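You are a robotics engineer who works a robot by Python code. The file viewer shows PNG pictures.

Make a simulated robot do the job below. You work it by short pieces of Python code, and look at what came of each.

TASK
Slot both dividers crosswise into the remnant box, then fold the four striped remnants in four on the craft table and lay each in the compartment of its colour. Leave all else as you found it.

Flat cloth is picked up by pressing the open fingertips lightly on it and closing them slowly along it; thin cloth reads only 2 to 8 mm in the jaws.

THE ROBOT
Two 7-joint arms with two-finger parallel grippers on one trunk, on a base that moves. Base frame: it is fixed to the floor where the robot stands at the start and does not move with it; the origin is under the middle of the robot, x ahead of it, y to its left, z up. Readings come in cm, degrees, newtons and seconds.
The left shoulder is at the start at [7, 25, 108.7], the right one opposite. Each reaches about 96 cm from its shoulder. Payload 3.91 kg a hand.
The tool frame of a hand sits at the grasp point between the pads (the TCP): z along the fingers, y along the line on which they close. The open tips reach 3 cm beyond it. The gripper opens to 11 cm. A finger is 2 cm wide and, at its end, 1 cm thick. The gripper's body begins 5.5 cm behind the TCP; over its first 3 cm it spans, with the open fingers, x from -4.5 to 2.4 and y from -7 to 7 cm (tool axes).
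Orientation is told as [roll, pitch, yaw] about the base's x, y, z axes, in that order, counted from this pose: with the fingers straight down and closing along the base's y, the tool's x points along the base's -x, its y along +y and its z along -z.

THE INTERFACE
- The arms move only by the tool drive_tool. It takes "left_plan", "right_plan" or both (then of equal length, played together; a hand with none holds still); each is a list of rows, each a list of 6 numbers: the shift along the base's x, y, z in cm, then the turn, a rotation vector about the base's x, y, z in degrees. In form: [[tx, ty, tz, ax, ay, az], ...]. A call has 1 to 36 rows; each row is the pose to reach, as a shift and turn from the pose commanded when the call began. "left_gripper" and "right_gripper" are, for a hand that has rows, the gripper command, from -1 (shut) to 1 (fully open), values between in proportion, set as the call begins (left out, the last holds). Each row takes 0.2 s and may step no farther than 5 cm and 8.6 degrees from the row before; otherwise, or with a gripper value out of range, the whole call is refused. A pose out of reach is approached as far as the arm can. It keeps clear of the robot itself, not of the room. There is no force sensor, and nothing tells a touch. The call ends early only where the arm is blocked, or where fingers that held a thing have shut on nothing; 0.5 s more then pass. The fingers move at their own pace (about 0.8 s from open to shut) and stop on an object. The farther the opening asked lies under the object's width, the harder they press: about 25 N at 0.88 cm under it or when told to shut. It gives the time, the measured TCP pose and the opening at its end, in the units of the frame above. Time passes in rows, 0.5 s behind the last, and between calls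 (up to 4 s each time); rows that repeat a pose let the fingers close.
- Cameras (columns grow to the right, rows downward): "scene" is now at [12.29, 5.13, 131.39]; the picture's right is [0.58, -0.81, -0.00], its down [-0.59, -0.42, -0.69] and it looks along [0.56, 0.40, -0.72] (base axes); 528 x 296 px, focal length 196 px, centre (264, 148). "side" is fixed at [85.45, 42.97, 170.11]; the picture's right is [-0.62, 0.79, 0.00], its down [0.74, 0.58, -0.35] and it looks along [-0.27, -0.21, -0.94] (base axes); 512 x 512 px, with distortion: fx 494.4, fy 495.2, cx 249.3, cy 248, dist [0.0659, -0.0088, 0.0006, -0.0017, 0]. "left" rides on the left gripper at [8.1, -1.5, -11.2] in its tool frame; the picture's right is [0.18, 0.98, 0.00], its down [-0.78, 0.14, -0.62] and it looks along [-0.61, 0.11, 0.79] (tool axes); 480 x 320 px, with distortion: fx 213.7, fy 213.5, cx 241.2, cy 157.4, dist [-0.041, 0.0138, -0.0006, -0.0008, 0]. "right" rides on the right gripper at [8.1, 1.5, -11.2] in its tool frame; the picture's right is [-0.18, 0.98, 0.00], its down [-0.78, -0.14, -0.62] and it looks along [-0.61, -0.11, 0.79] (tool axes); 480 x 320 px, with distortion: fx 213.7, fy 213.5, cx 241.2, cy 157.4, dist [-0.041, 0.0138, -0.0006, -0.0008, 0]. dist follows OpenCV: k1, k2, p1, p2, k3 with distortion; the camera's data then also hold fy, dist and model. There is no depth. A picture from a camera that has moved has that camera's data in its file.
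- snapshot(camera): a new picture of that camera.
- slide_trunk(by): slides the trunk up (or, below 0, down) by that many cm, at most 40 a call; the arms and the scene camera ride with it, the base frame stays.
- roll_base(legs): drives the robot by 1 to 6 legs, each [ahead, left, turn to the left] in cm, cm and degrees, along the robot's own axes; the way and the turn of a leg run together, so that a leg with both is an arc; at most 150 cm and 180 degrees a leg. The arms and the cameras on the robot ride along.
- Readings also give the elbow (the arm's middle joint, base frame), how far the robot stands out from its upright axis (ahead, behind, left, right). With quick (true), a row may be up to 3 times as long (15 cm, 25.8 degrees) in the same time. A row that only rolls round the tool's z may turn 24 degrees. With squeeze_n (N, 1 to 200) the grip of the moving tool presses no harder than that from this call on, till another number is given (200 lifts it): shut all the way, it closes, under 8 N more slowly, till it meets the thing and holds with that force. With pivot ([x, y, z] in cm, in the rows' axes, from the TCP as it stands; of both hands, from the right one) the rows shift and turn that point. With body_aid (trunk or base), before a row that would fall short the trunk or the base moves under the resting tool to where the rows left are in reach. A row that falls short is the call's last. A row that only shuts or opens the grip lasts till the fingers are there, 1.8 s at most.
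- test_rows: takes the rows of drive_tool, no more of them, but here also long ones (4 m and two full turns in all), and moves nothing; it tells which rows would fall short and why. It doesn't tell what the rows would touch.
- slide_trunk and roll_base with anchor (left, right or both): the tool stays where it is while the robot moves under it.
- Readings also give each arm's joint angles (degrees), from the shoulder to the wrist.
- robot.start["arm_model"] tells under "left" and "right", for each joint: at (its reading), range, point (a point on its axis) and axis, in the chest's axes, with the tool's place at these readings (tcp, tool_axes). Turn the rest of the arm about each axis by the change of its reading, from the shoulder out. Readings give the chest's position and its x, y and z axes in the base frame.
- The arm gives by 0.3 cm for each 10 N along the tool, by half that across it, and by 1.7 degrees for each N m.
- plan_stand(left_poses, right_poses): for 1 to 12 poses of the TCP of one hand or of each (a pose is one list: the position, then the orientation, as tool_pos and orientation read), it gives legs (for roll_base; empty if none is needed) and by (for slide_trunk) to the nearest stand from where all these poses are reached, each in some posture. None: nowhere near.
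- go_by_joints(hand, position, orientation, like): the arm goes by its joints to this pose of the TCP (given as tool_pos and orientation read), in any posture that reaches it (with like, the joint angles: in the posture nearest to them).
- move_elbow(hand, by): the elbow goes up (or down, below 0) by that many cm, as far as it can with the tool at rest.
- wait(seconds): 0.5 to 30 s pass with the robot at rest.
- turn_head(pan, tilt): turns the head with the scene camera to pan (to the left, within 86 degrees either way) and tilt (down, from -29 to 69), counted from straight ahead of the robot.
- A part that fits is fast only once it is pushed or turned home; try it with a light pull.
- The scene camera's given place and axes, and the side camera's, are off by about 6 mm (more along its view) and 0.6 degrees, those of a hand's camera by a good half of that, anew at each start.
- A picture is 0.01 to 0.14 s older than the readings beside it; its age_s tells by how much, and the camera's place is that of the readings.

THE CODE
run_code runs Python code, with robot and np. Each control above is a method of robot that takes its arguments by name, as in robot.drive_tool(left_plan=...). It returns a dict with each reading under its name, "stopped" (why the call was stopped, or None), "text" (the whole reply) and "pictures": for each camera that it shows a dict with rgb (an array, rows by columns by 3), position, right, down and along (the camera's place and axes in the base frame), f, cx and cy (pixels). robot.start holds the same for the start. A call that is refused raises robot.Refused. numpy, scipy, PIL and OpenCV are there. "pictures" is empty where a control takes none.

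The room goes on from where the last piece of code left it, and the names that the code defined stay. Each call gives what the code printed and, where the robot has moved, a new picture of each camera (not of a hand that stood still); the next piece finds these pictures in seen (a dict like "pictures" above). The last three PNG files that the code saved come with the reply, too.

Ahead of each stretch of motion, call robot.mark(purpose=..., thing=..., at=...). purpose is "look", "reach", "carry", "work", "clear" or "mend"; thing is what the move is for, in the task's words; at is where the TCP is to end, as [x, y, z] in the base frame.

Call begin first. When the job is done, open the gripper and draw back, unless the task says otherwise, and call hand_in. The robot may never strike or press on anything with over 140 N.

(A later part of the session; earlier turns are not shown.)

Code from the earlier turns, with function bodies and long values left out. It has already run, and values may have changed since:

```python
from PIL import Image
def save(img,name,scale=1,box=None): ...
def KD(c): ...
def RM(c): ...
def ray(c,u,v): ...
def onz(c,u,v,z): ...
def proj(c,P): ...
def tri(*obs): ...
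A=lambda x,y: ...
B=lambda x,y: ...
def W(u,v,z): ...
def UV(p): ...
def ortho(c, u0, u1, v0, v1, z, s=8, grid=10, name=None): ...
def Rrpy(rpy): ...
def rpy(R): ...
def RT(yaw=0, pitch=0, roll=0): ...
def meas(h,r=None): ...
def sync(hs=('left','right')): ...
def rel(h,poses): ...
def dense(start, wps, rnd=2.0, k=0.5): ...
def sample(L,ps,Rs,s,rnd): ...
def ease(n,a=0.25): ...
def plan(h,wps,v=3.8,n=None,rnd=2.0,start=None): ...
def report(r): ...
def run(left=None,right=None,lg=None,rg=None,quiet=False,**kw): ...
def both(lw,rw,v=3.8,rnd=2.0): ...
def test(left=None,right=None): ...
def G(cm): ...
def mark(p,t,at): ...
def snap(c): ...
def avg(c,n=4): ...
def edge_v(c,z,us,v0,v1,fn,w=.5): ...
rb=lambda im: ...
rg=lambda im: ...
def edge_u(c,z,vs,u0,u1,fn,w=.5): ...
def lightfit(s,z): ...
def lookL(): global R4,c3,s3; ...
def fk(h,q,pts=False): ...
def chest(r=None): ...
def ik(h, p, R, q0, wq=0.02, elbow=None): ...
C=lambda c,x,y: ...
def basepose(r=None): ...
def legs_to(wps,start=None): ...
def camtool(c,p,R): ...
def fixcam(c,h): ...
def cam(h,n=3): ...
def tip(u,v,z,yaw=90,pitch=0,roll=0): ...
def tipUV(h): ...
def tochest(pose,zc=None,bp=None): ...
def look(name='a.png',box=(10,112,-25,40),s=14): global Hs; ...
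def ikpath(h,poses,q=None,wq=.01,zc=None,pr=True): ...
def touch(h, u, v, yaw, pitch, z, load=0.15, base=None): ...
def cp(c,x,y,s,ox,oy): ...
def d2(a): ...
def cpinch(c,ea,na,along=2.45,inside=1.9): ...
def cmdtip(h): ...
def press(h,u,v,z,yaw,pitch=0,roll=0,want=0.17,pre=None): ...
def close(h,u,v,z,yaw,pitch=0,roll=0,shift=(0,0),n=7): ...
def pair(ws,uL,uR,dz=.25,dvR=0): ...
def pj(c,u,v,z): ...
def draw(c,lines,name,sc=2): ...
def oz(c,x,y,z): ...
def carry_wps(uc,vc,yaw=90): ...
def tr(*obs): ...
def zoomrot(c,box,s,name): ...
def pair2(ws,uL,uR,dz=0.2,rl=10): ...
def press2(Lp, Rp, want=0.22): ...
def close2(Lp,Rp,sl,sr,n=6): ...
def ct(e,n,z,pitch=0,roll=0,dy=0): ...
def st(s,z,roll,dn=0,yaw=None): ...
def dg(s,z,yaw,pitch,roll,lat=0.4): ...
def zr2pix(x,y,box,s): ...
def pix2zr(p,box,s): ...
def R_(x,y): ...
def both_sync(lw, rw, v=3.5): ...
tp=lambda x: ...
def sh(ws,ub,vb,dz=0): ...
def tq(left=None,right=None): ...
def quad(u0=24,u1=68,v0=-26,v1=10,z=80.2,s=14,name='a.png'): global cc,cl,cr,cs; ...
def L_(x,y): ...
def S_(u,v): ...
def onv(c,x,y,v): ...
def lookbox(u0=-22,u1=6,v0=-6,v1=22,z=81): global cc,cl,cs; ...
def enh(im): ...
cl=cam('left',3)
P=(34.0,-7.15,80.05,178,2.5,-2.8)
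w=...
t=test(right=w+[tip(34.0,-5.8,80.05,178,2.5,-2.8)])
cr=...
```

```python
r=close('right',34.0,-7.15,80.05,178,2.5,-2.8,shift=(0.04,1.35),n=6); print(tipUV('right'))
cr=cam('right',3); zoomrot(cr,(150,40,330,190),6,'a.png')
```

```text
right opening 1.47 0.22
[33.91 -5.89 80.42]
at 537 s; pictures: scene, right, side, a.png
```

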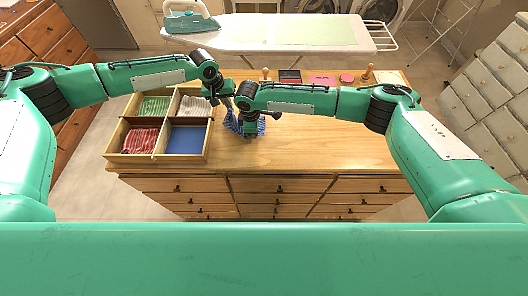

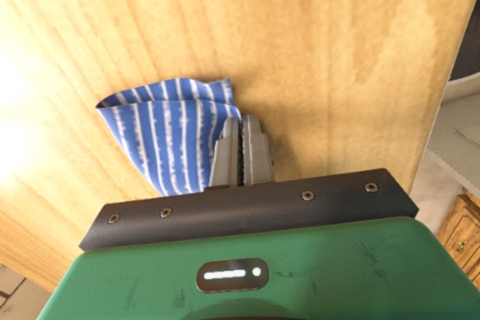

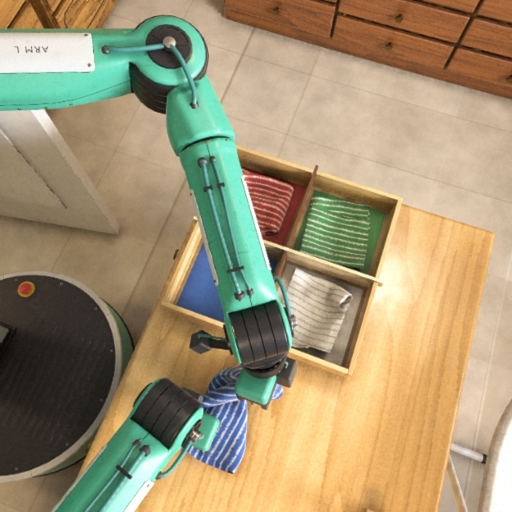

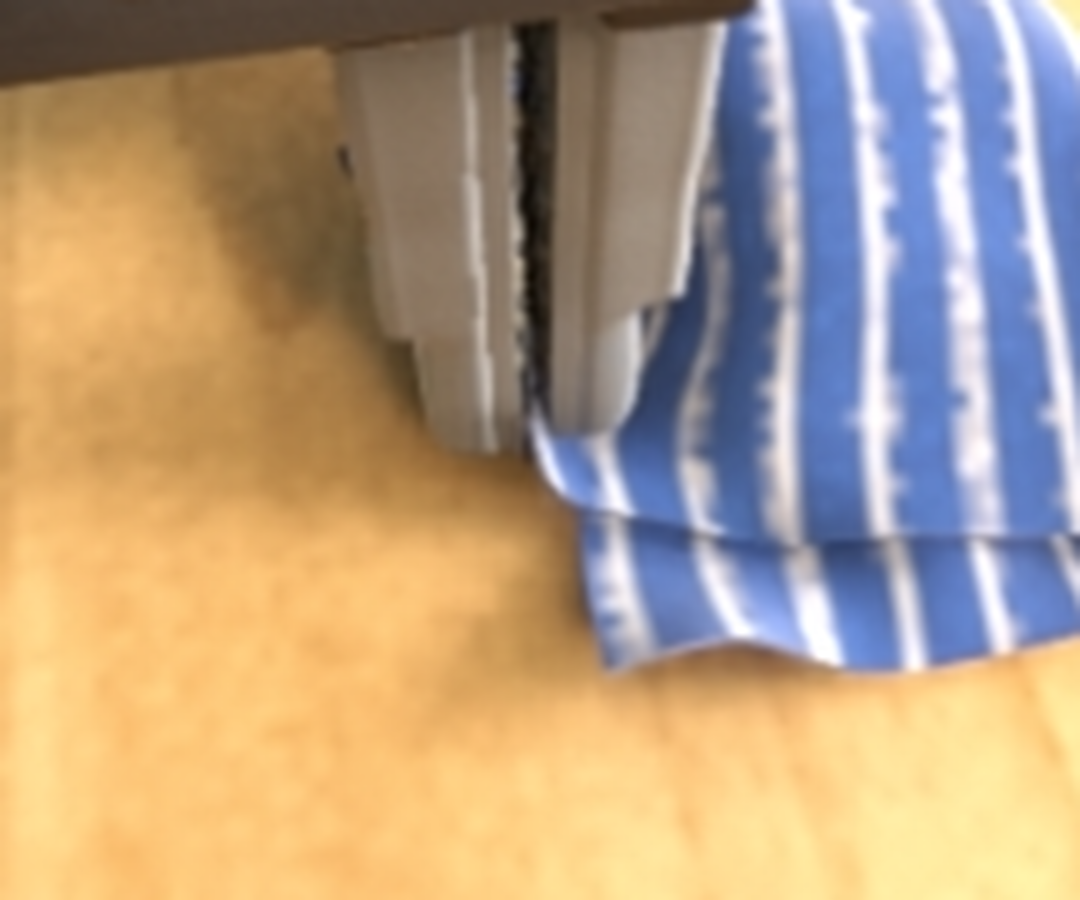

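```python
lw=[tip(25.3,4.8,88.5,88,-13,-12),tip(30.5,6.5,98.5,88,-24,-11),tip(38,10,104.4,90,-33,-10)]
rw=[tip(37.0,-4.5,87,174,-5,-4),tip(45.8,2,98,175,-9,-8),tip(54.4,10,104.0,180,-10,-12)]
l,r_=both_sync(lw,rw,3.0)
print(len(l),[round(float(np.linalg.norm(tp(a)-tp(b))),1) for a,b in zip(l,r_)])
lay=[(8,101.8,-35,-15),(1,100.2,-35,-18),(-4.5,97.2,-33,-22),(-10,92.8,-30,-25),(-15,89,-26,-25),(-19,87.2,-22,-22)]
l2=[tip(38,v,z,90,p,-10) for v,z,p,ro in lay]; r2=[tip(54.4,v,z,180,-10,ro) for v,z,p,ro in lay]
l2+=[tip(38.5,-10,88,90,-14,-9),tip(39,-5,82,90,-5,-4)]; r2+=[tip(55,-10,88,180,-8,10),tip(56,-5,82,180,-5,38)]
t=test(left=l+l2,right=r_+r2)
if 'every row' in t['text']:
    mark('mend','blue remnant',W(54.4,10,107))
    r=run(left=l,right=r_)
```

```text
15 [15.0, 14.9, 14.8, 15.0, 15.4, 15.6, 15.7, 15.8, 15.9, 16.1, 16.3, 16.3, 16.4, 16.4, 16.4]
every row is in reach
left UV [ 37.4    8.34 106.95] rpy [-10.2 -33.1 107.8] open 0.15 err [-0.06 -0.08  0.07] J [93.5, 20.9, -93.8, 89.1, 65.0, -66.0, 71.4]
right UV [ 54.82   9.36 106.93] rpy [ -11.9   -9.8 -162. ] open 0.22 err [-0.08 -0.04  0.04] J [85.7, 33.4, -78.0, 80.8, 82.6, -83.4, -42.3]
stopped: None t 541.6 base [112.85, -19.57, 108.3] chest [112.28, -18.84, 122.23]
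at 542 s; pictures: scene, right, left, side
```

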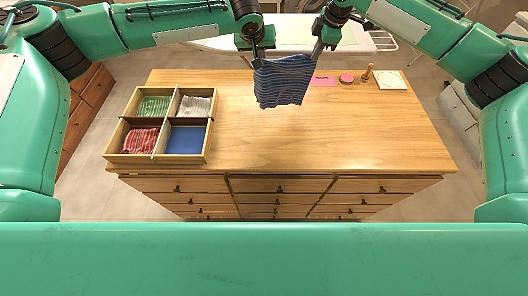

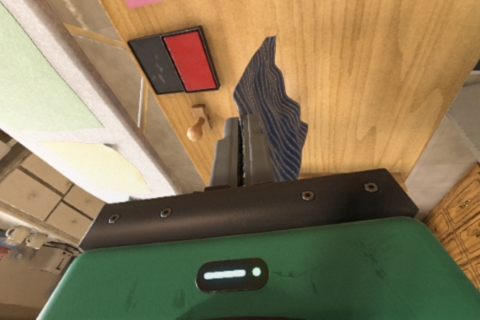

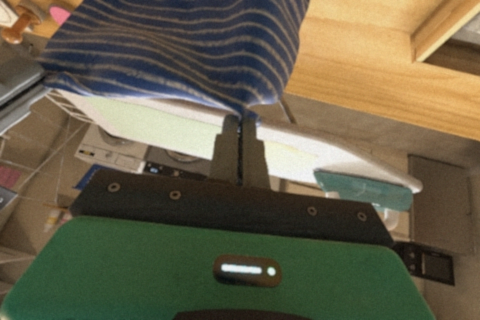

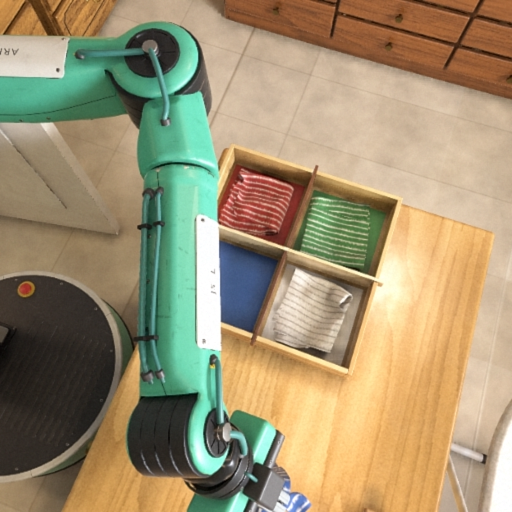

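```python
cc=cam('scene',4); cl=cam('left',2); cr=cam('right',2)
save(cc['rgb'],'a.png',9,(230,30,350,130))
Image.fromarray(np.hstack([cl['rgb'][::-1,::-1],cr['rgb'][::-1,::-1]]).astype(np.uint8)).resize((1680,560)).save('c.png')
```

```text
at 543 s; pictures: a.png, c.png
```

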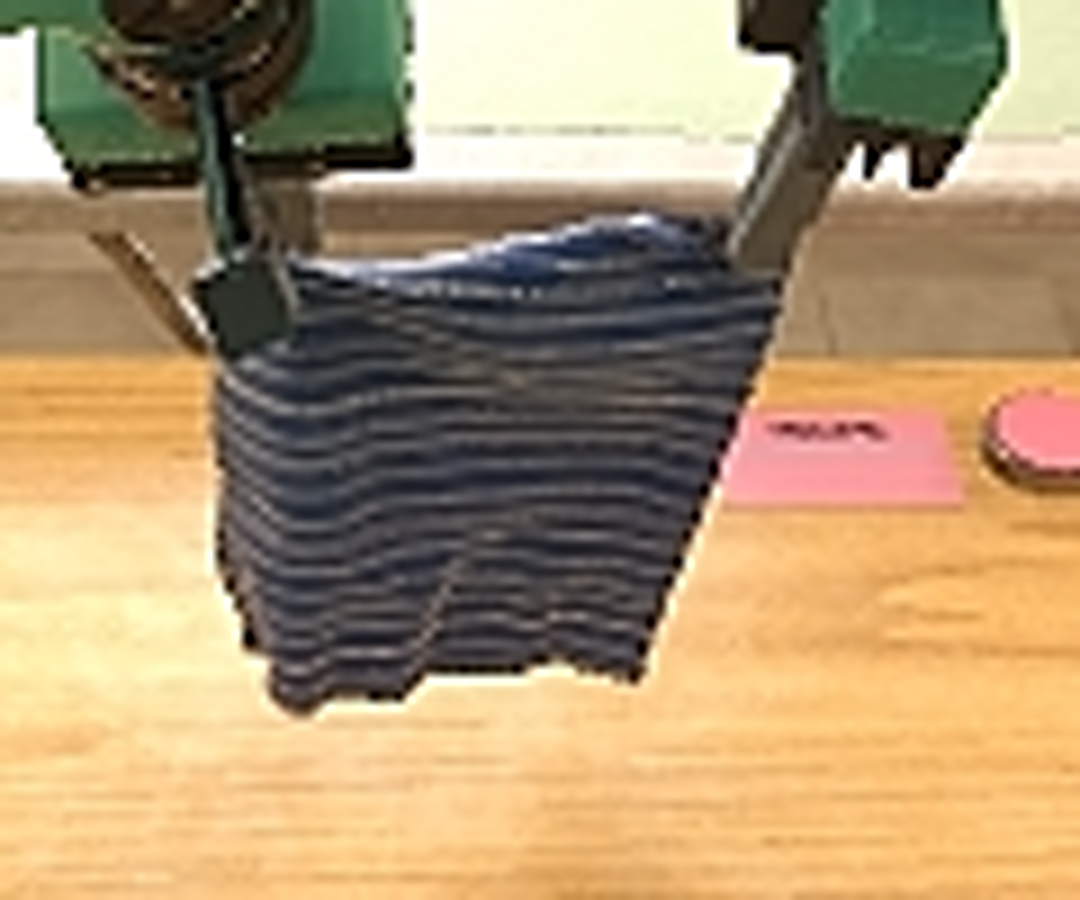

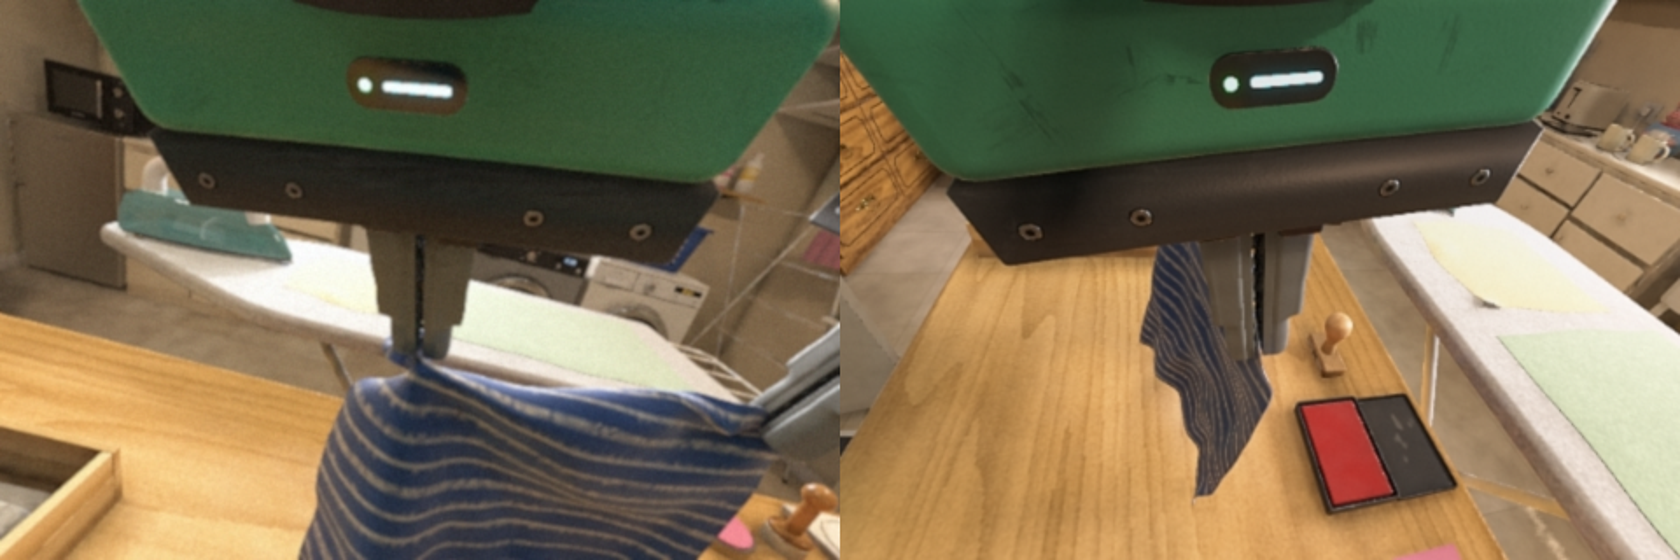

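```python
l,r_=both_sync([tip(37.6,10,104.4,98,-30,-10)],[tip(56.0,10,104.0,180,-10,-12)],1.2)
t=test(left=l,right=r_)
if 'every row' in t['text']:
    r=run(left=l,right=r_)
    cc=cam('scene',4); cl=cam('left',2); cr=cam('right',2)
    save(cc['rgb'],'a.png',9,(230,30,350,130))
    zoomrot(cl,(0,0,330,170),4,'b.png'); zoomrot(cr,(180,20,340,190),6,'c.png')
```

```text
every row is in reach
left UV [ 37.34   8.42 107.08] rpy [-10.2 -30.1 115.7] open 0.15 err [ 0.06 -0.03  0.12] J [94.4, 18.9, -94.1, 86.8, 66.8, -70.6, 78.0]
right UV [ 56.35   9.32 106.97] rpy [ -11.9  -10.2 -161.9] open 0.22 err [-0.14 -0.1   0.08] J [85.5, 35.0, -77.5, 81.2, 83.1, -83.5, -43.7]
stopped: None t 544.0 base [112.84, -19.57, 108.3] chest [112.33, -18.83, 122.13]
at 544 s; pictures: scene, right, left, side, a.png, b.png, c.png
```

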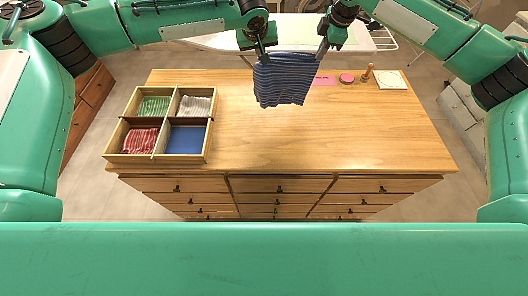

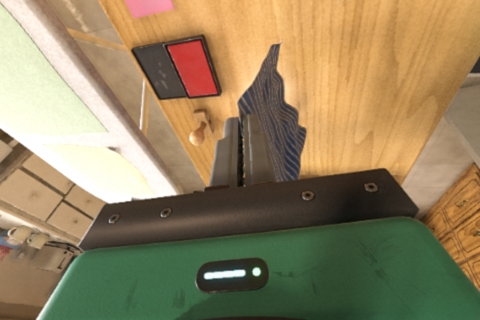

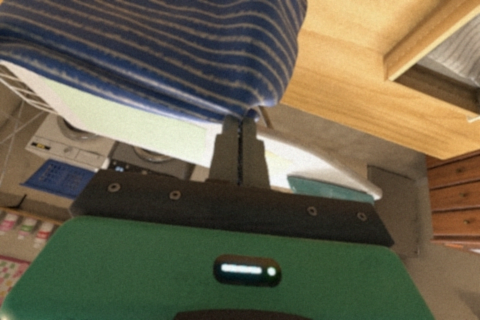

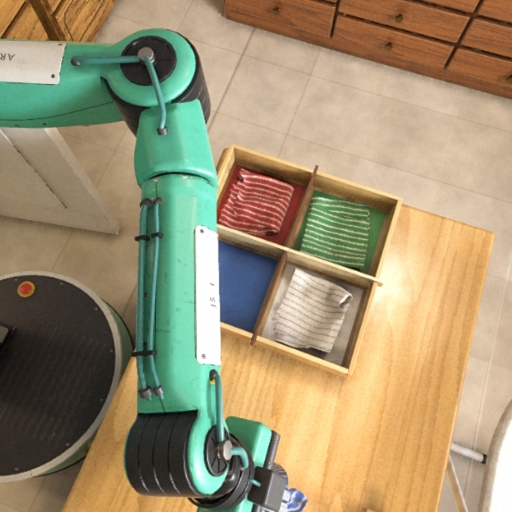

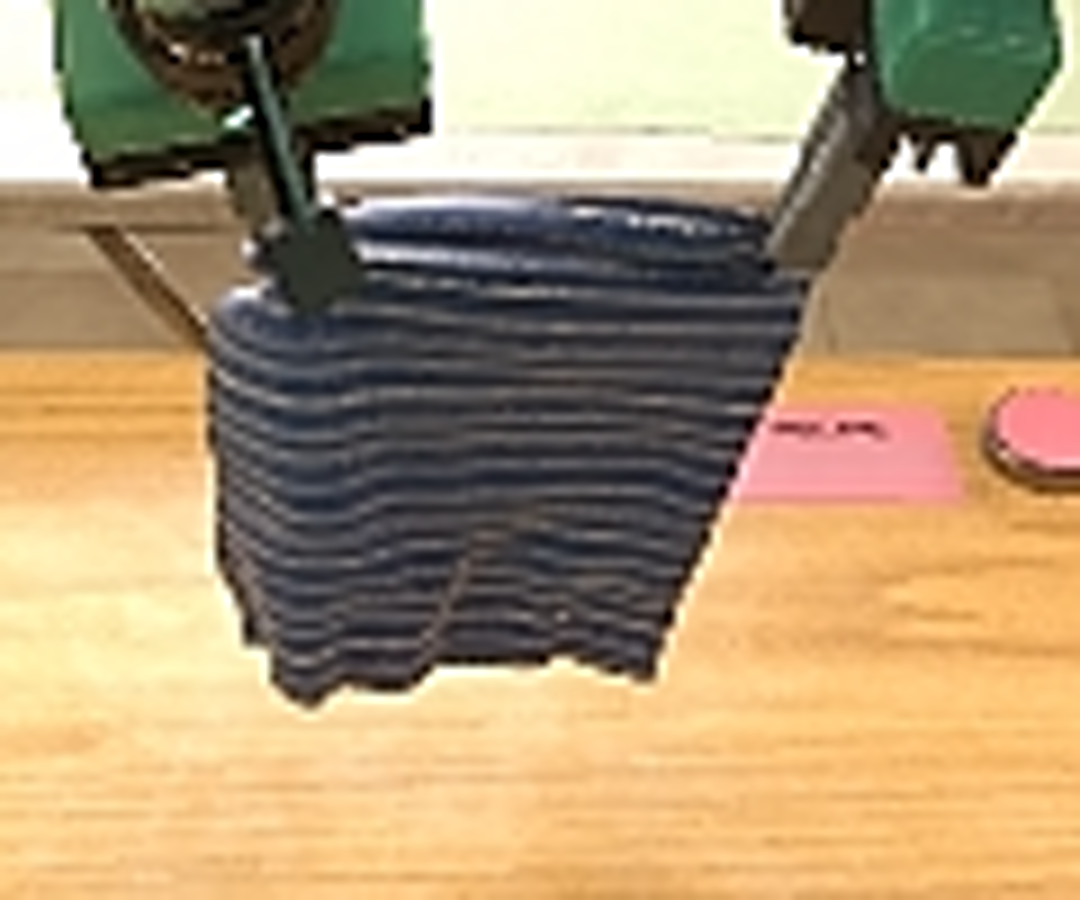

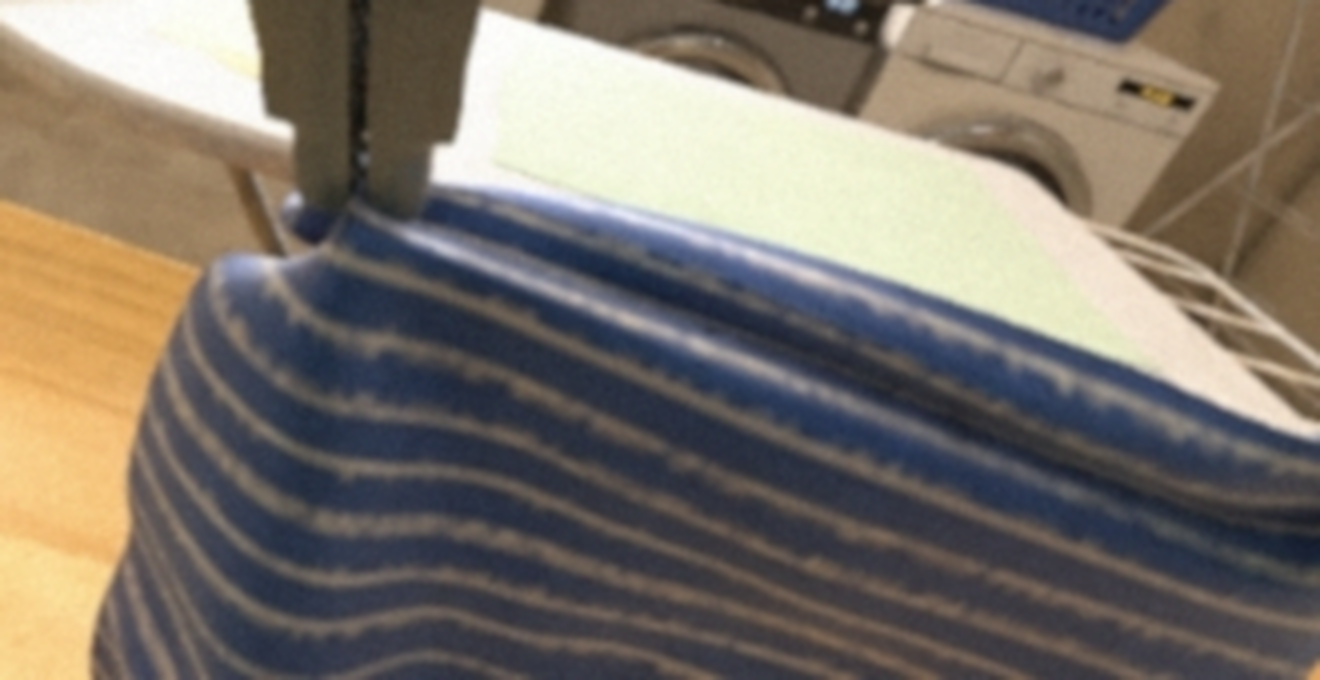

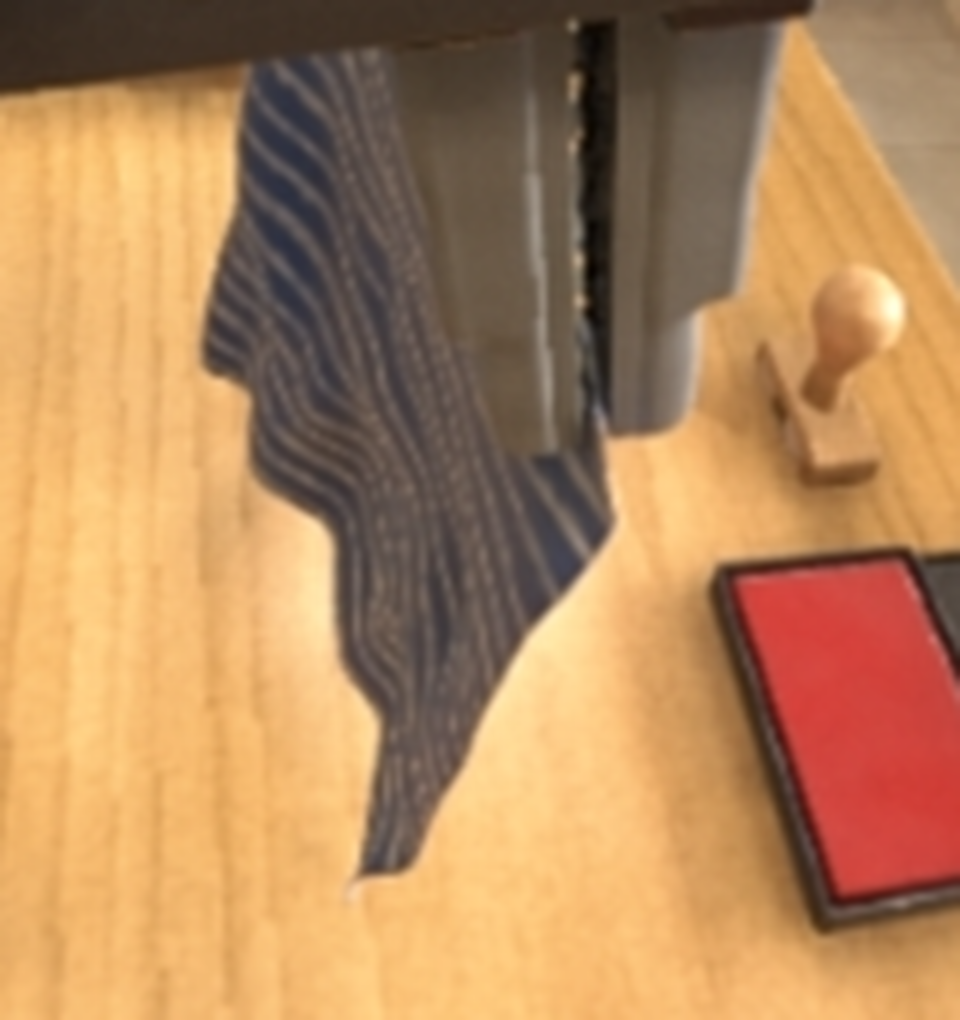

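```python
lay=[(8,101.8,-30,-15),(1,100.2,-30,-18),(-4.5,97.2,-30,-22),(-10,92.8,-28,-25),(-15,89,-25,-25),(-18.5,87.3,-22,-22)]
l2=[tip(37.7,v,z,95,p,-10) for v,z,p,ro in lay]; r2=[tip(55.9,v,z-.2,180,-10,ro) for v,z,p,ro in lay]
l,r_=both_sync(l2,r2,2.4)
t=test(left=l,right=r_)
if 'every row' in t['text']:
    mark('work','blue remnant',l[-1][0])
    r=run(left=l,right=r_)
    quad()
```

```text
every row is in reach
left UV [ 37.23 -19.76  90.09] rpy [-10.  -22.3 112.8] open 0.15 err [-0.01 -0.12  0.05] J [79.4, 23.1, -105.8, 125.8, 45.2, -79.0, 113.2]
right UV [ 56.31 -19.76  89.88] rpy [ -22.1  -10.2 -162.2] open 0.22 err [-0.02 -0.15  0.04] J [63.5, 56.8, -90.8, 136.1, 41.8, -72.3, -2.8]
stopped: None t 548.5 base [112.84, -19.57, 108.3] chest [112.41, -19.0, 122.12]
at 549 s; pictures: scene, right, left, side, a.png
```

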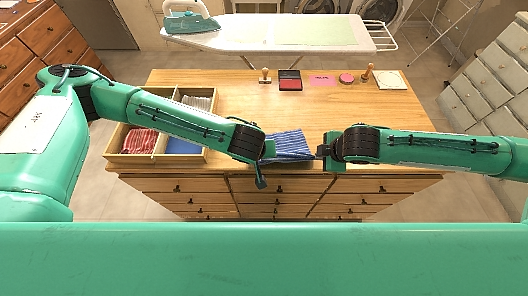

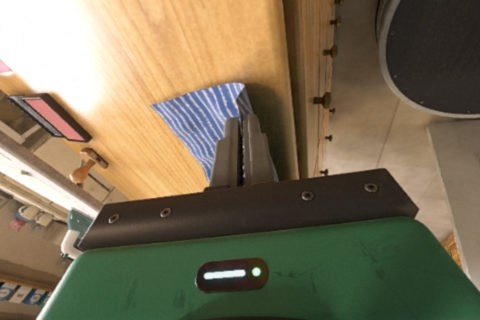

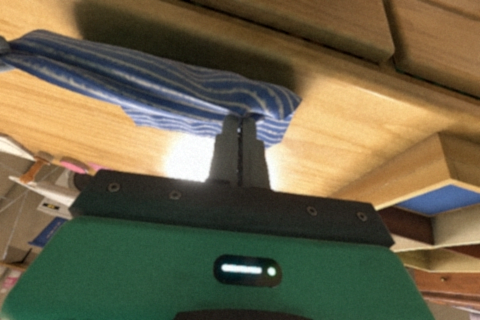

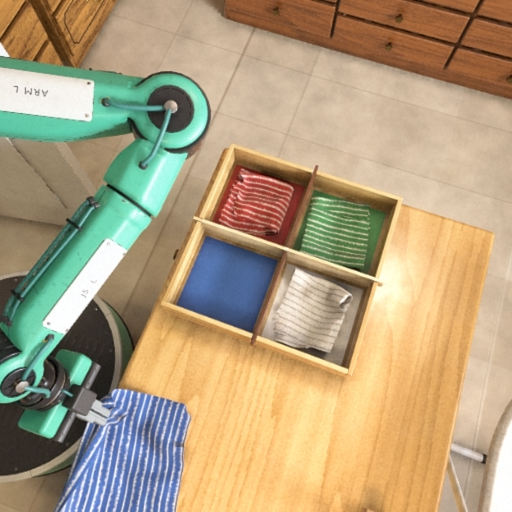

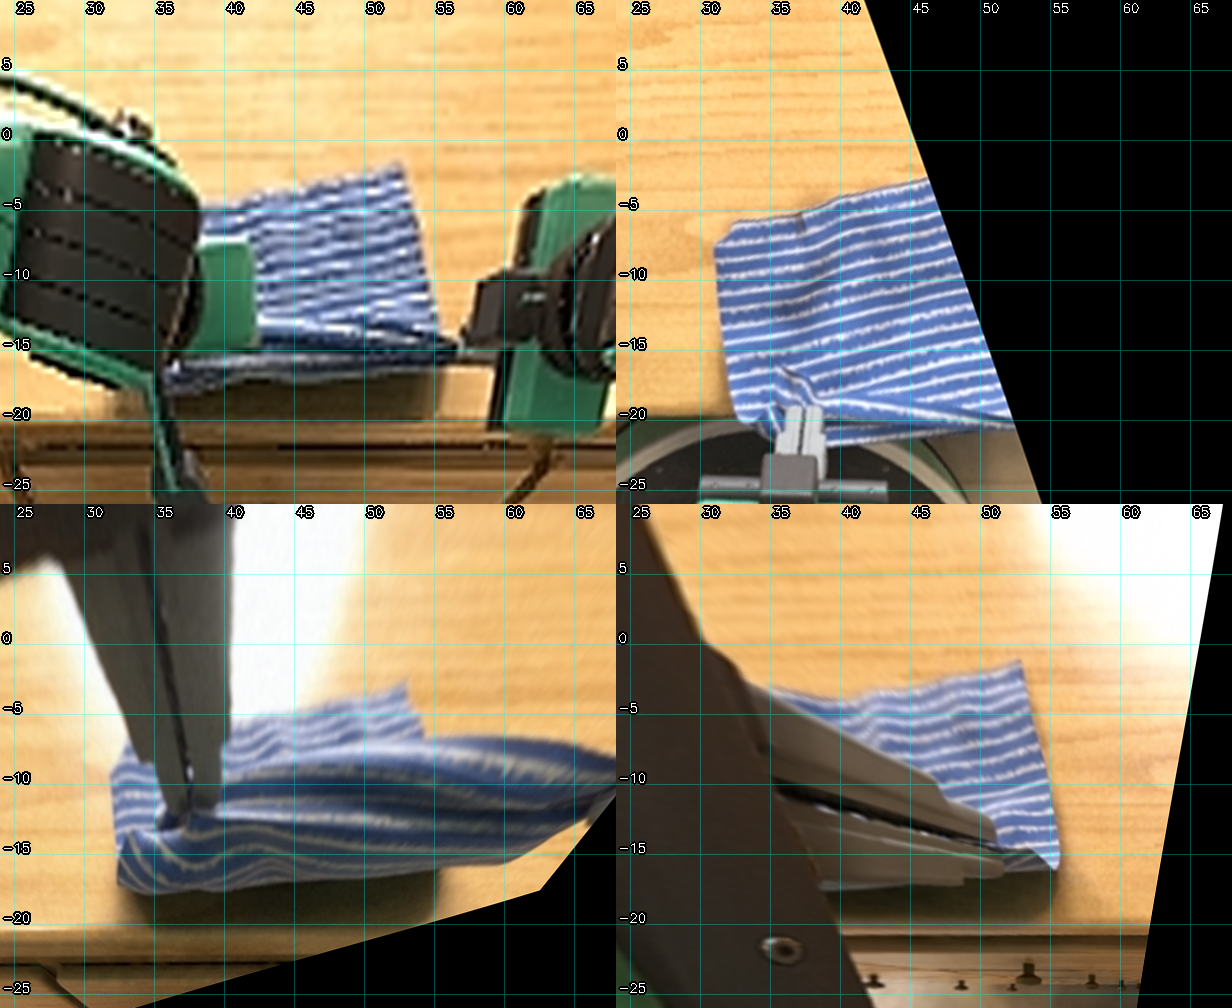

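```python
cs=cam('side',8)
Image.fromarray(enh(ortho(cs,28,50,-23,0,80.3,40,2))).save('a.png')
cr=cam('right',6); Image.fromarray(enh(ortho(cr,36,58,-20,2,80.2,40,2))).save('b.png')
```

```text
at 549 s; pictures: a.png, b.png
```

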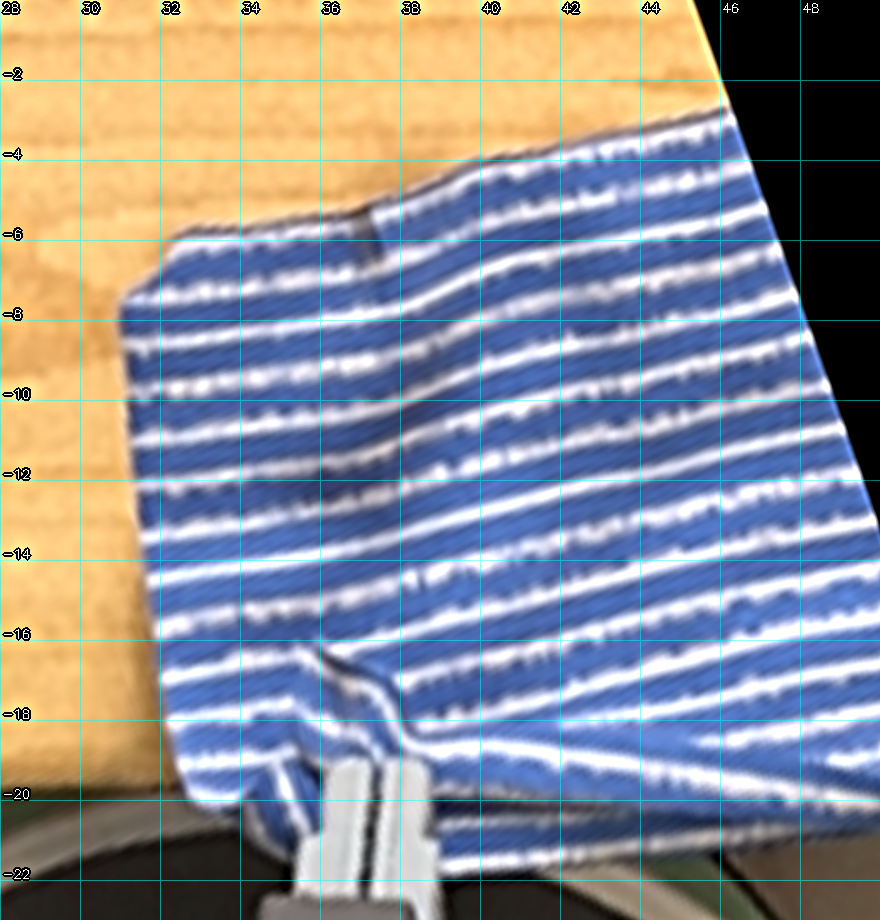

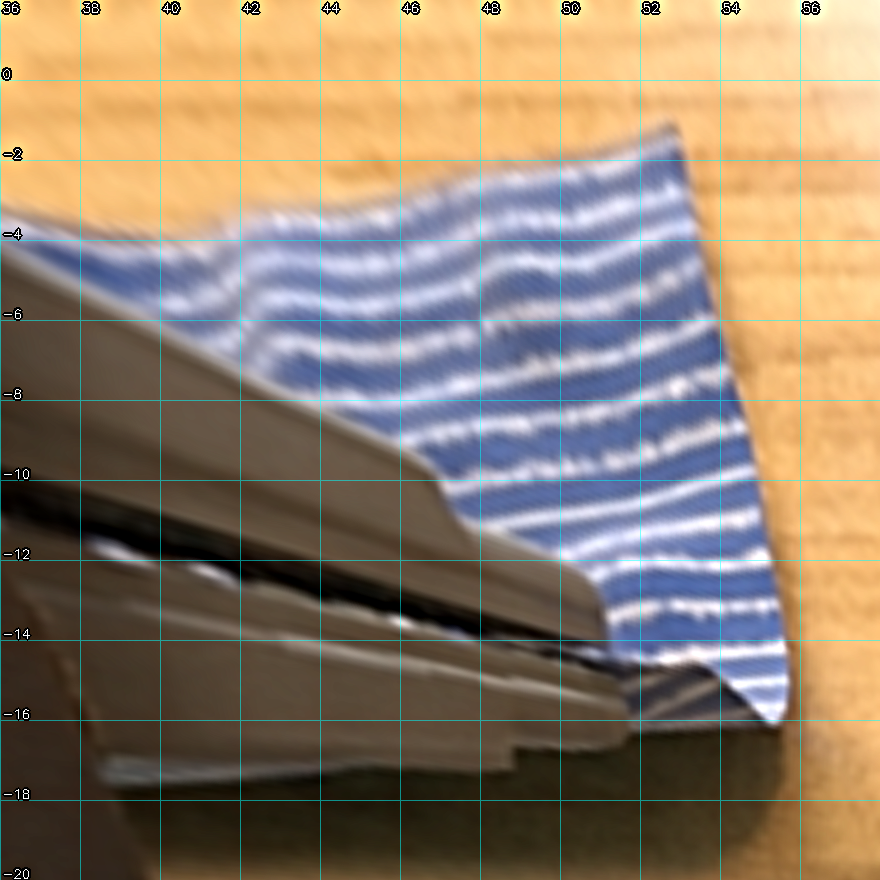

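```python
FL=np.array([31.5,-6.5]); FR=np.array([53.0,-1.7])
ang=np.degrees(np.arctan2(*(FR-FL)[::-1])); e_=(FR-FL)/np.linalg.norm(FR-FL); n_=d2(-90+10); NL=FL
print(ang,np.linalg.norm(FR-FL))
eL,eR=3.6,21.6
ll=[ct(eL,12,89,-20,-10,2),ct(eL,7,87.6,-14,-9,0),ct(eL,3.4,84.3,-8,-7,0)]
lr=[ct(eR,12.5,89,-9,-6,88),ct(eR,7,87.6,-8,13,88),ct(eR,3.6,84.5,-6,28,88)]
l,r_=both_sync(ll,lr,2.4)
print([round(float(np.linalg.norm(tp(a)-tp(b))),1) for a,b in zip(l,r_)])
t=test(left=l+[ct(eL,2.1,81.8,-5,-4)],right=r_+[ct(eR,2.0,82.3,-4,40,88)])
if 'every row' in t['text']:
    mark('work','blue remnant',ll[-1][0])
    r=run(left=l,right=r_)
    quad(24,62,-24,4,80.2,16)
    zoomrot(cl,(60,0,360,200),3.5,'b.png'); zoomrot(cr,(120,0,420,200),3.5,'c.png')
```

```text
12.585228941050152 22.029298672449833
[18.1, 18.0, 17.9, 17.9, 17.9, 18.0, 18.0, 18.0, 18.0, 18.0, 18.0, 18.0, 18.0, 18.0]
every row is in reach
left UV [35.22 -9.65 87.28] rpy [ -7.1  -8.2 120.4] open 0.15 err [-0.08 -0.13  0.03] J [78.1, 24.8, -99.9, 104.9, 66.0, -72.4, 96.7]
right UV [53.17 -4.03 87.17] rpy [  28.1   -6.  -151.7] open 0.22 err [-0.01 -0.13  0.04] J [74.0, 26.7, -90.6, 73.8, 99.6, -97.5, -54.2]
stopped: None t 551.8 base [112.85, -19.57, 108.3] chest [112.29, -18.89, 121.97]
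at 552 s; pictures: scene, right, left, side, a.png, b.png, c.png
```

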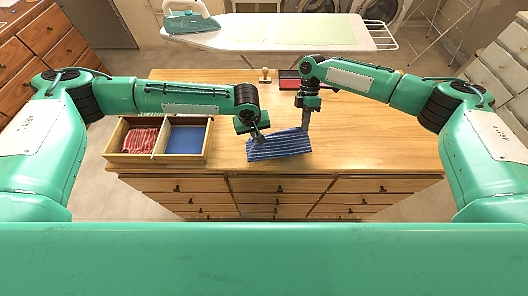

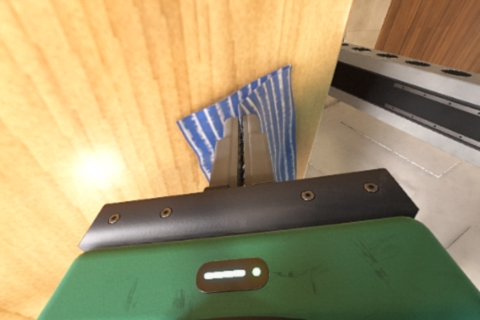

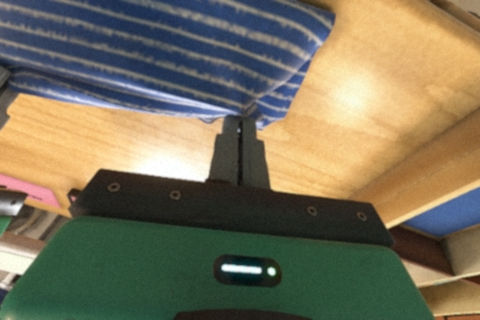

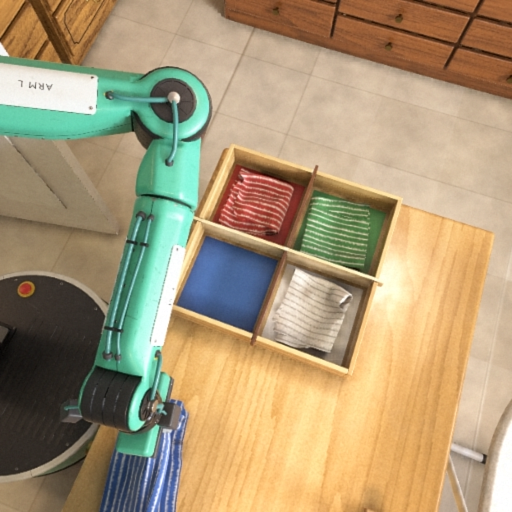

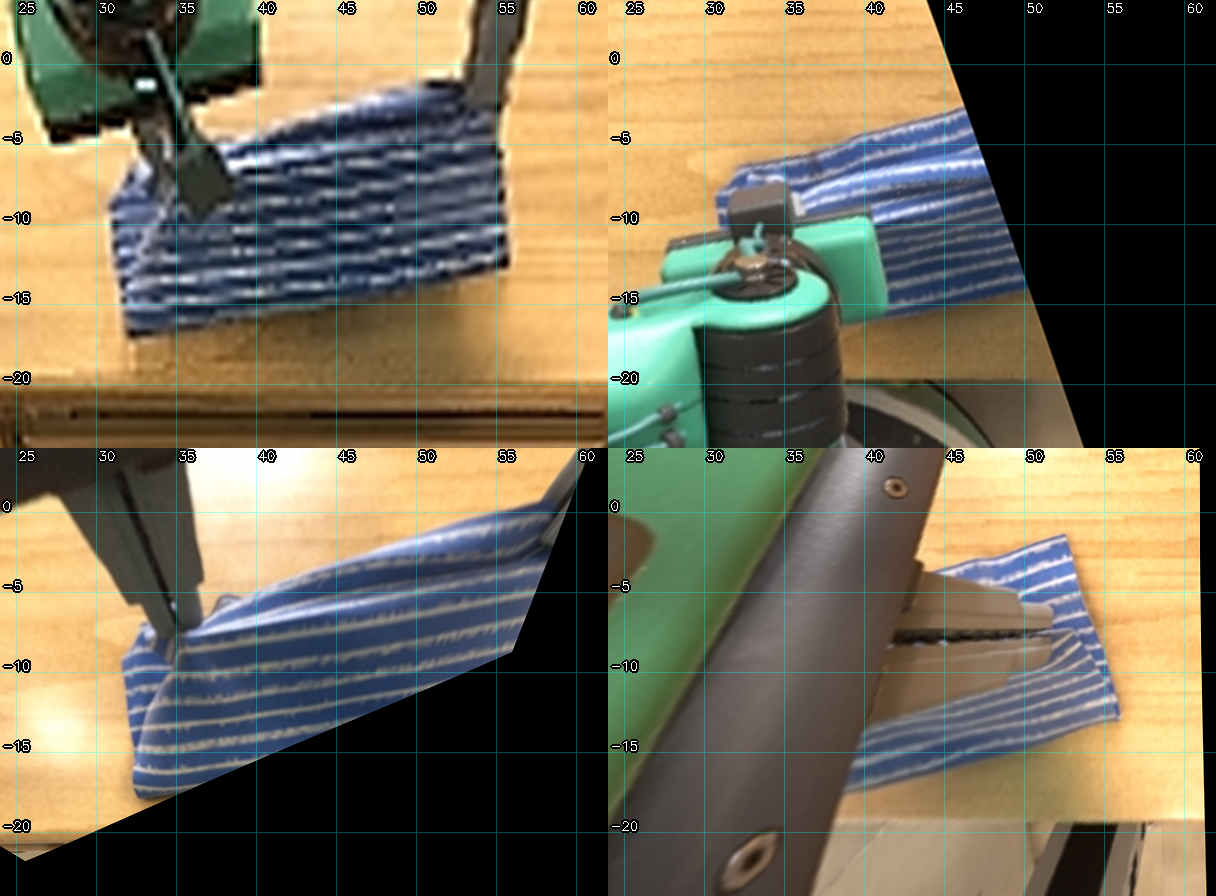

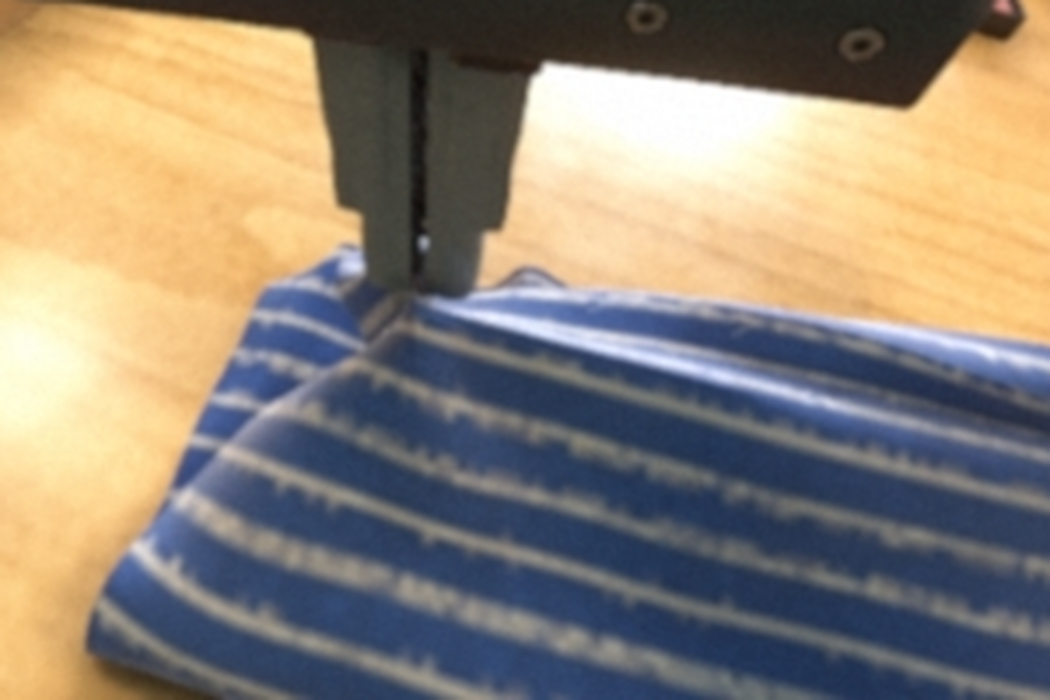

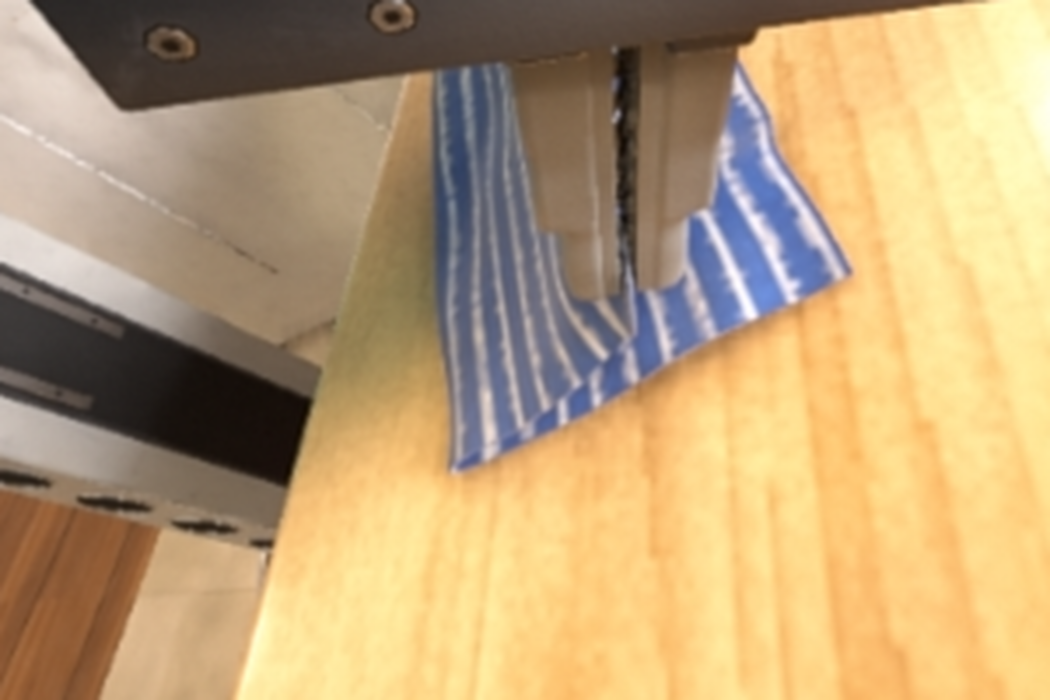

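```python
Lp=ct(eL,2.3,81.7,-5,-4); Rp=ct(eR-0.2,2.1,82.3,-4,38,88)
l,r_=both_sync([Lp],[Rp],1.3)
l2=[ct(eL-1.3*f,2.3,81.7,-5,-4) for f in (.25,.6,1,1)]
r2=[ct(eR-0.2,n,82.3,-4,38,88) for n in (2.1,1.7,0.6,-0.7)]
l3,r3=None,None
t=test(left=l+l2,right=r_+r2)
if 'every row' in t['text']:
    r=run(left=l,right=r_,quiet=True)
    mark('clear','blue remnant',ct(eL-1.5,3,87.5,-3,-4)[0])
    r=run(left=l2,right=r2,lg=G(3.8),rg=G(2.5),quiet=True)
    l3,r3=both_sync([ct(eL-1.5,2.3,84,-5,-4),ct(eL-1.2,3,87.5,-3,-4)],[ct(eR,-1.6,84,-4,35,88),ct(eR+2,-1,88,-4,20,80)],1.8)
    r=run(left=l3,right=r3)
    quad(24,62,-24,4,80.3,16)
    zoomrot(cl,(60,0,360,200),3.5,'b.png'); zoomrot(cr,(120,0,420,200),3.5,'c.png')
```

```text
every row is in reach
left UV [34.14 -9.17 90.57] rpy [ -3.8  -3.  120.2] open 3.74 err [-0.04 -0.05  0.08] J [80.8, 25.2, -97.4, 102.9, 75.8, -77.2, 91.9]
right UV [54.54  0.7  90.88] rpy [  19.9   -4.  -159.7] open 2.51 err [0.01 0.05 0.07] J [77.8, 28.0, -89.2, 72.1, 97.2, -94.1, -48.8]
stopped: None t 557.5 base [112.84, -19.57, 108.3] chest [112.29, -18.87, 122.14]
at 557 s; pictures: scene, right, left, side, a.png, b.png, c.png
```

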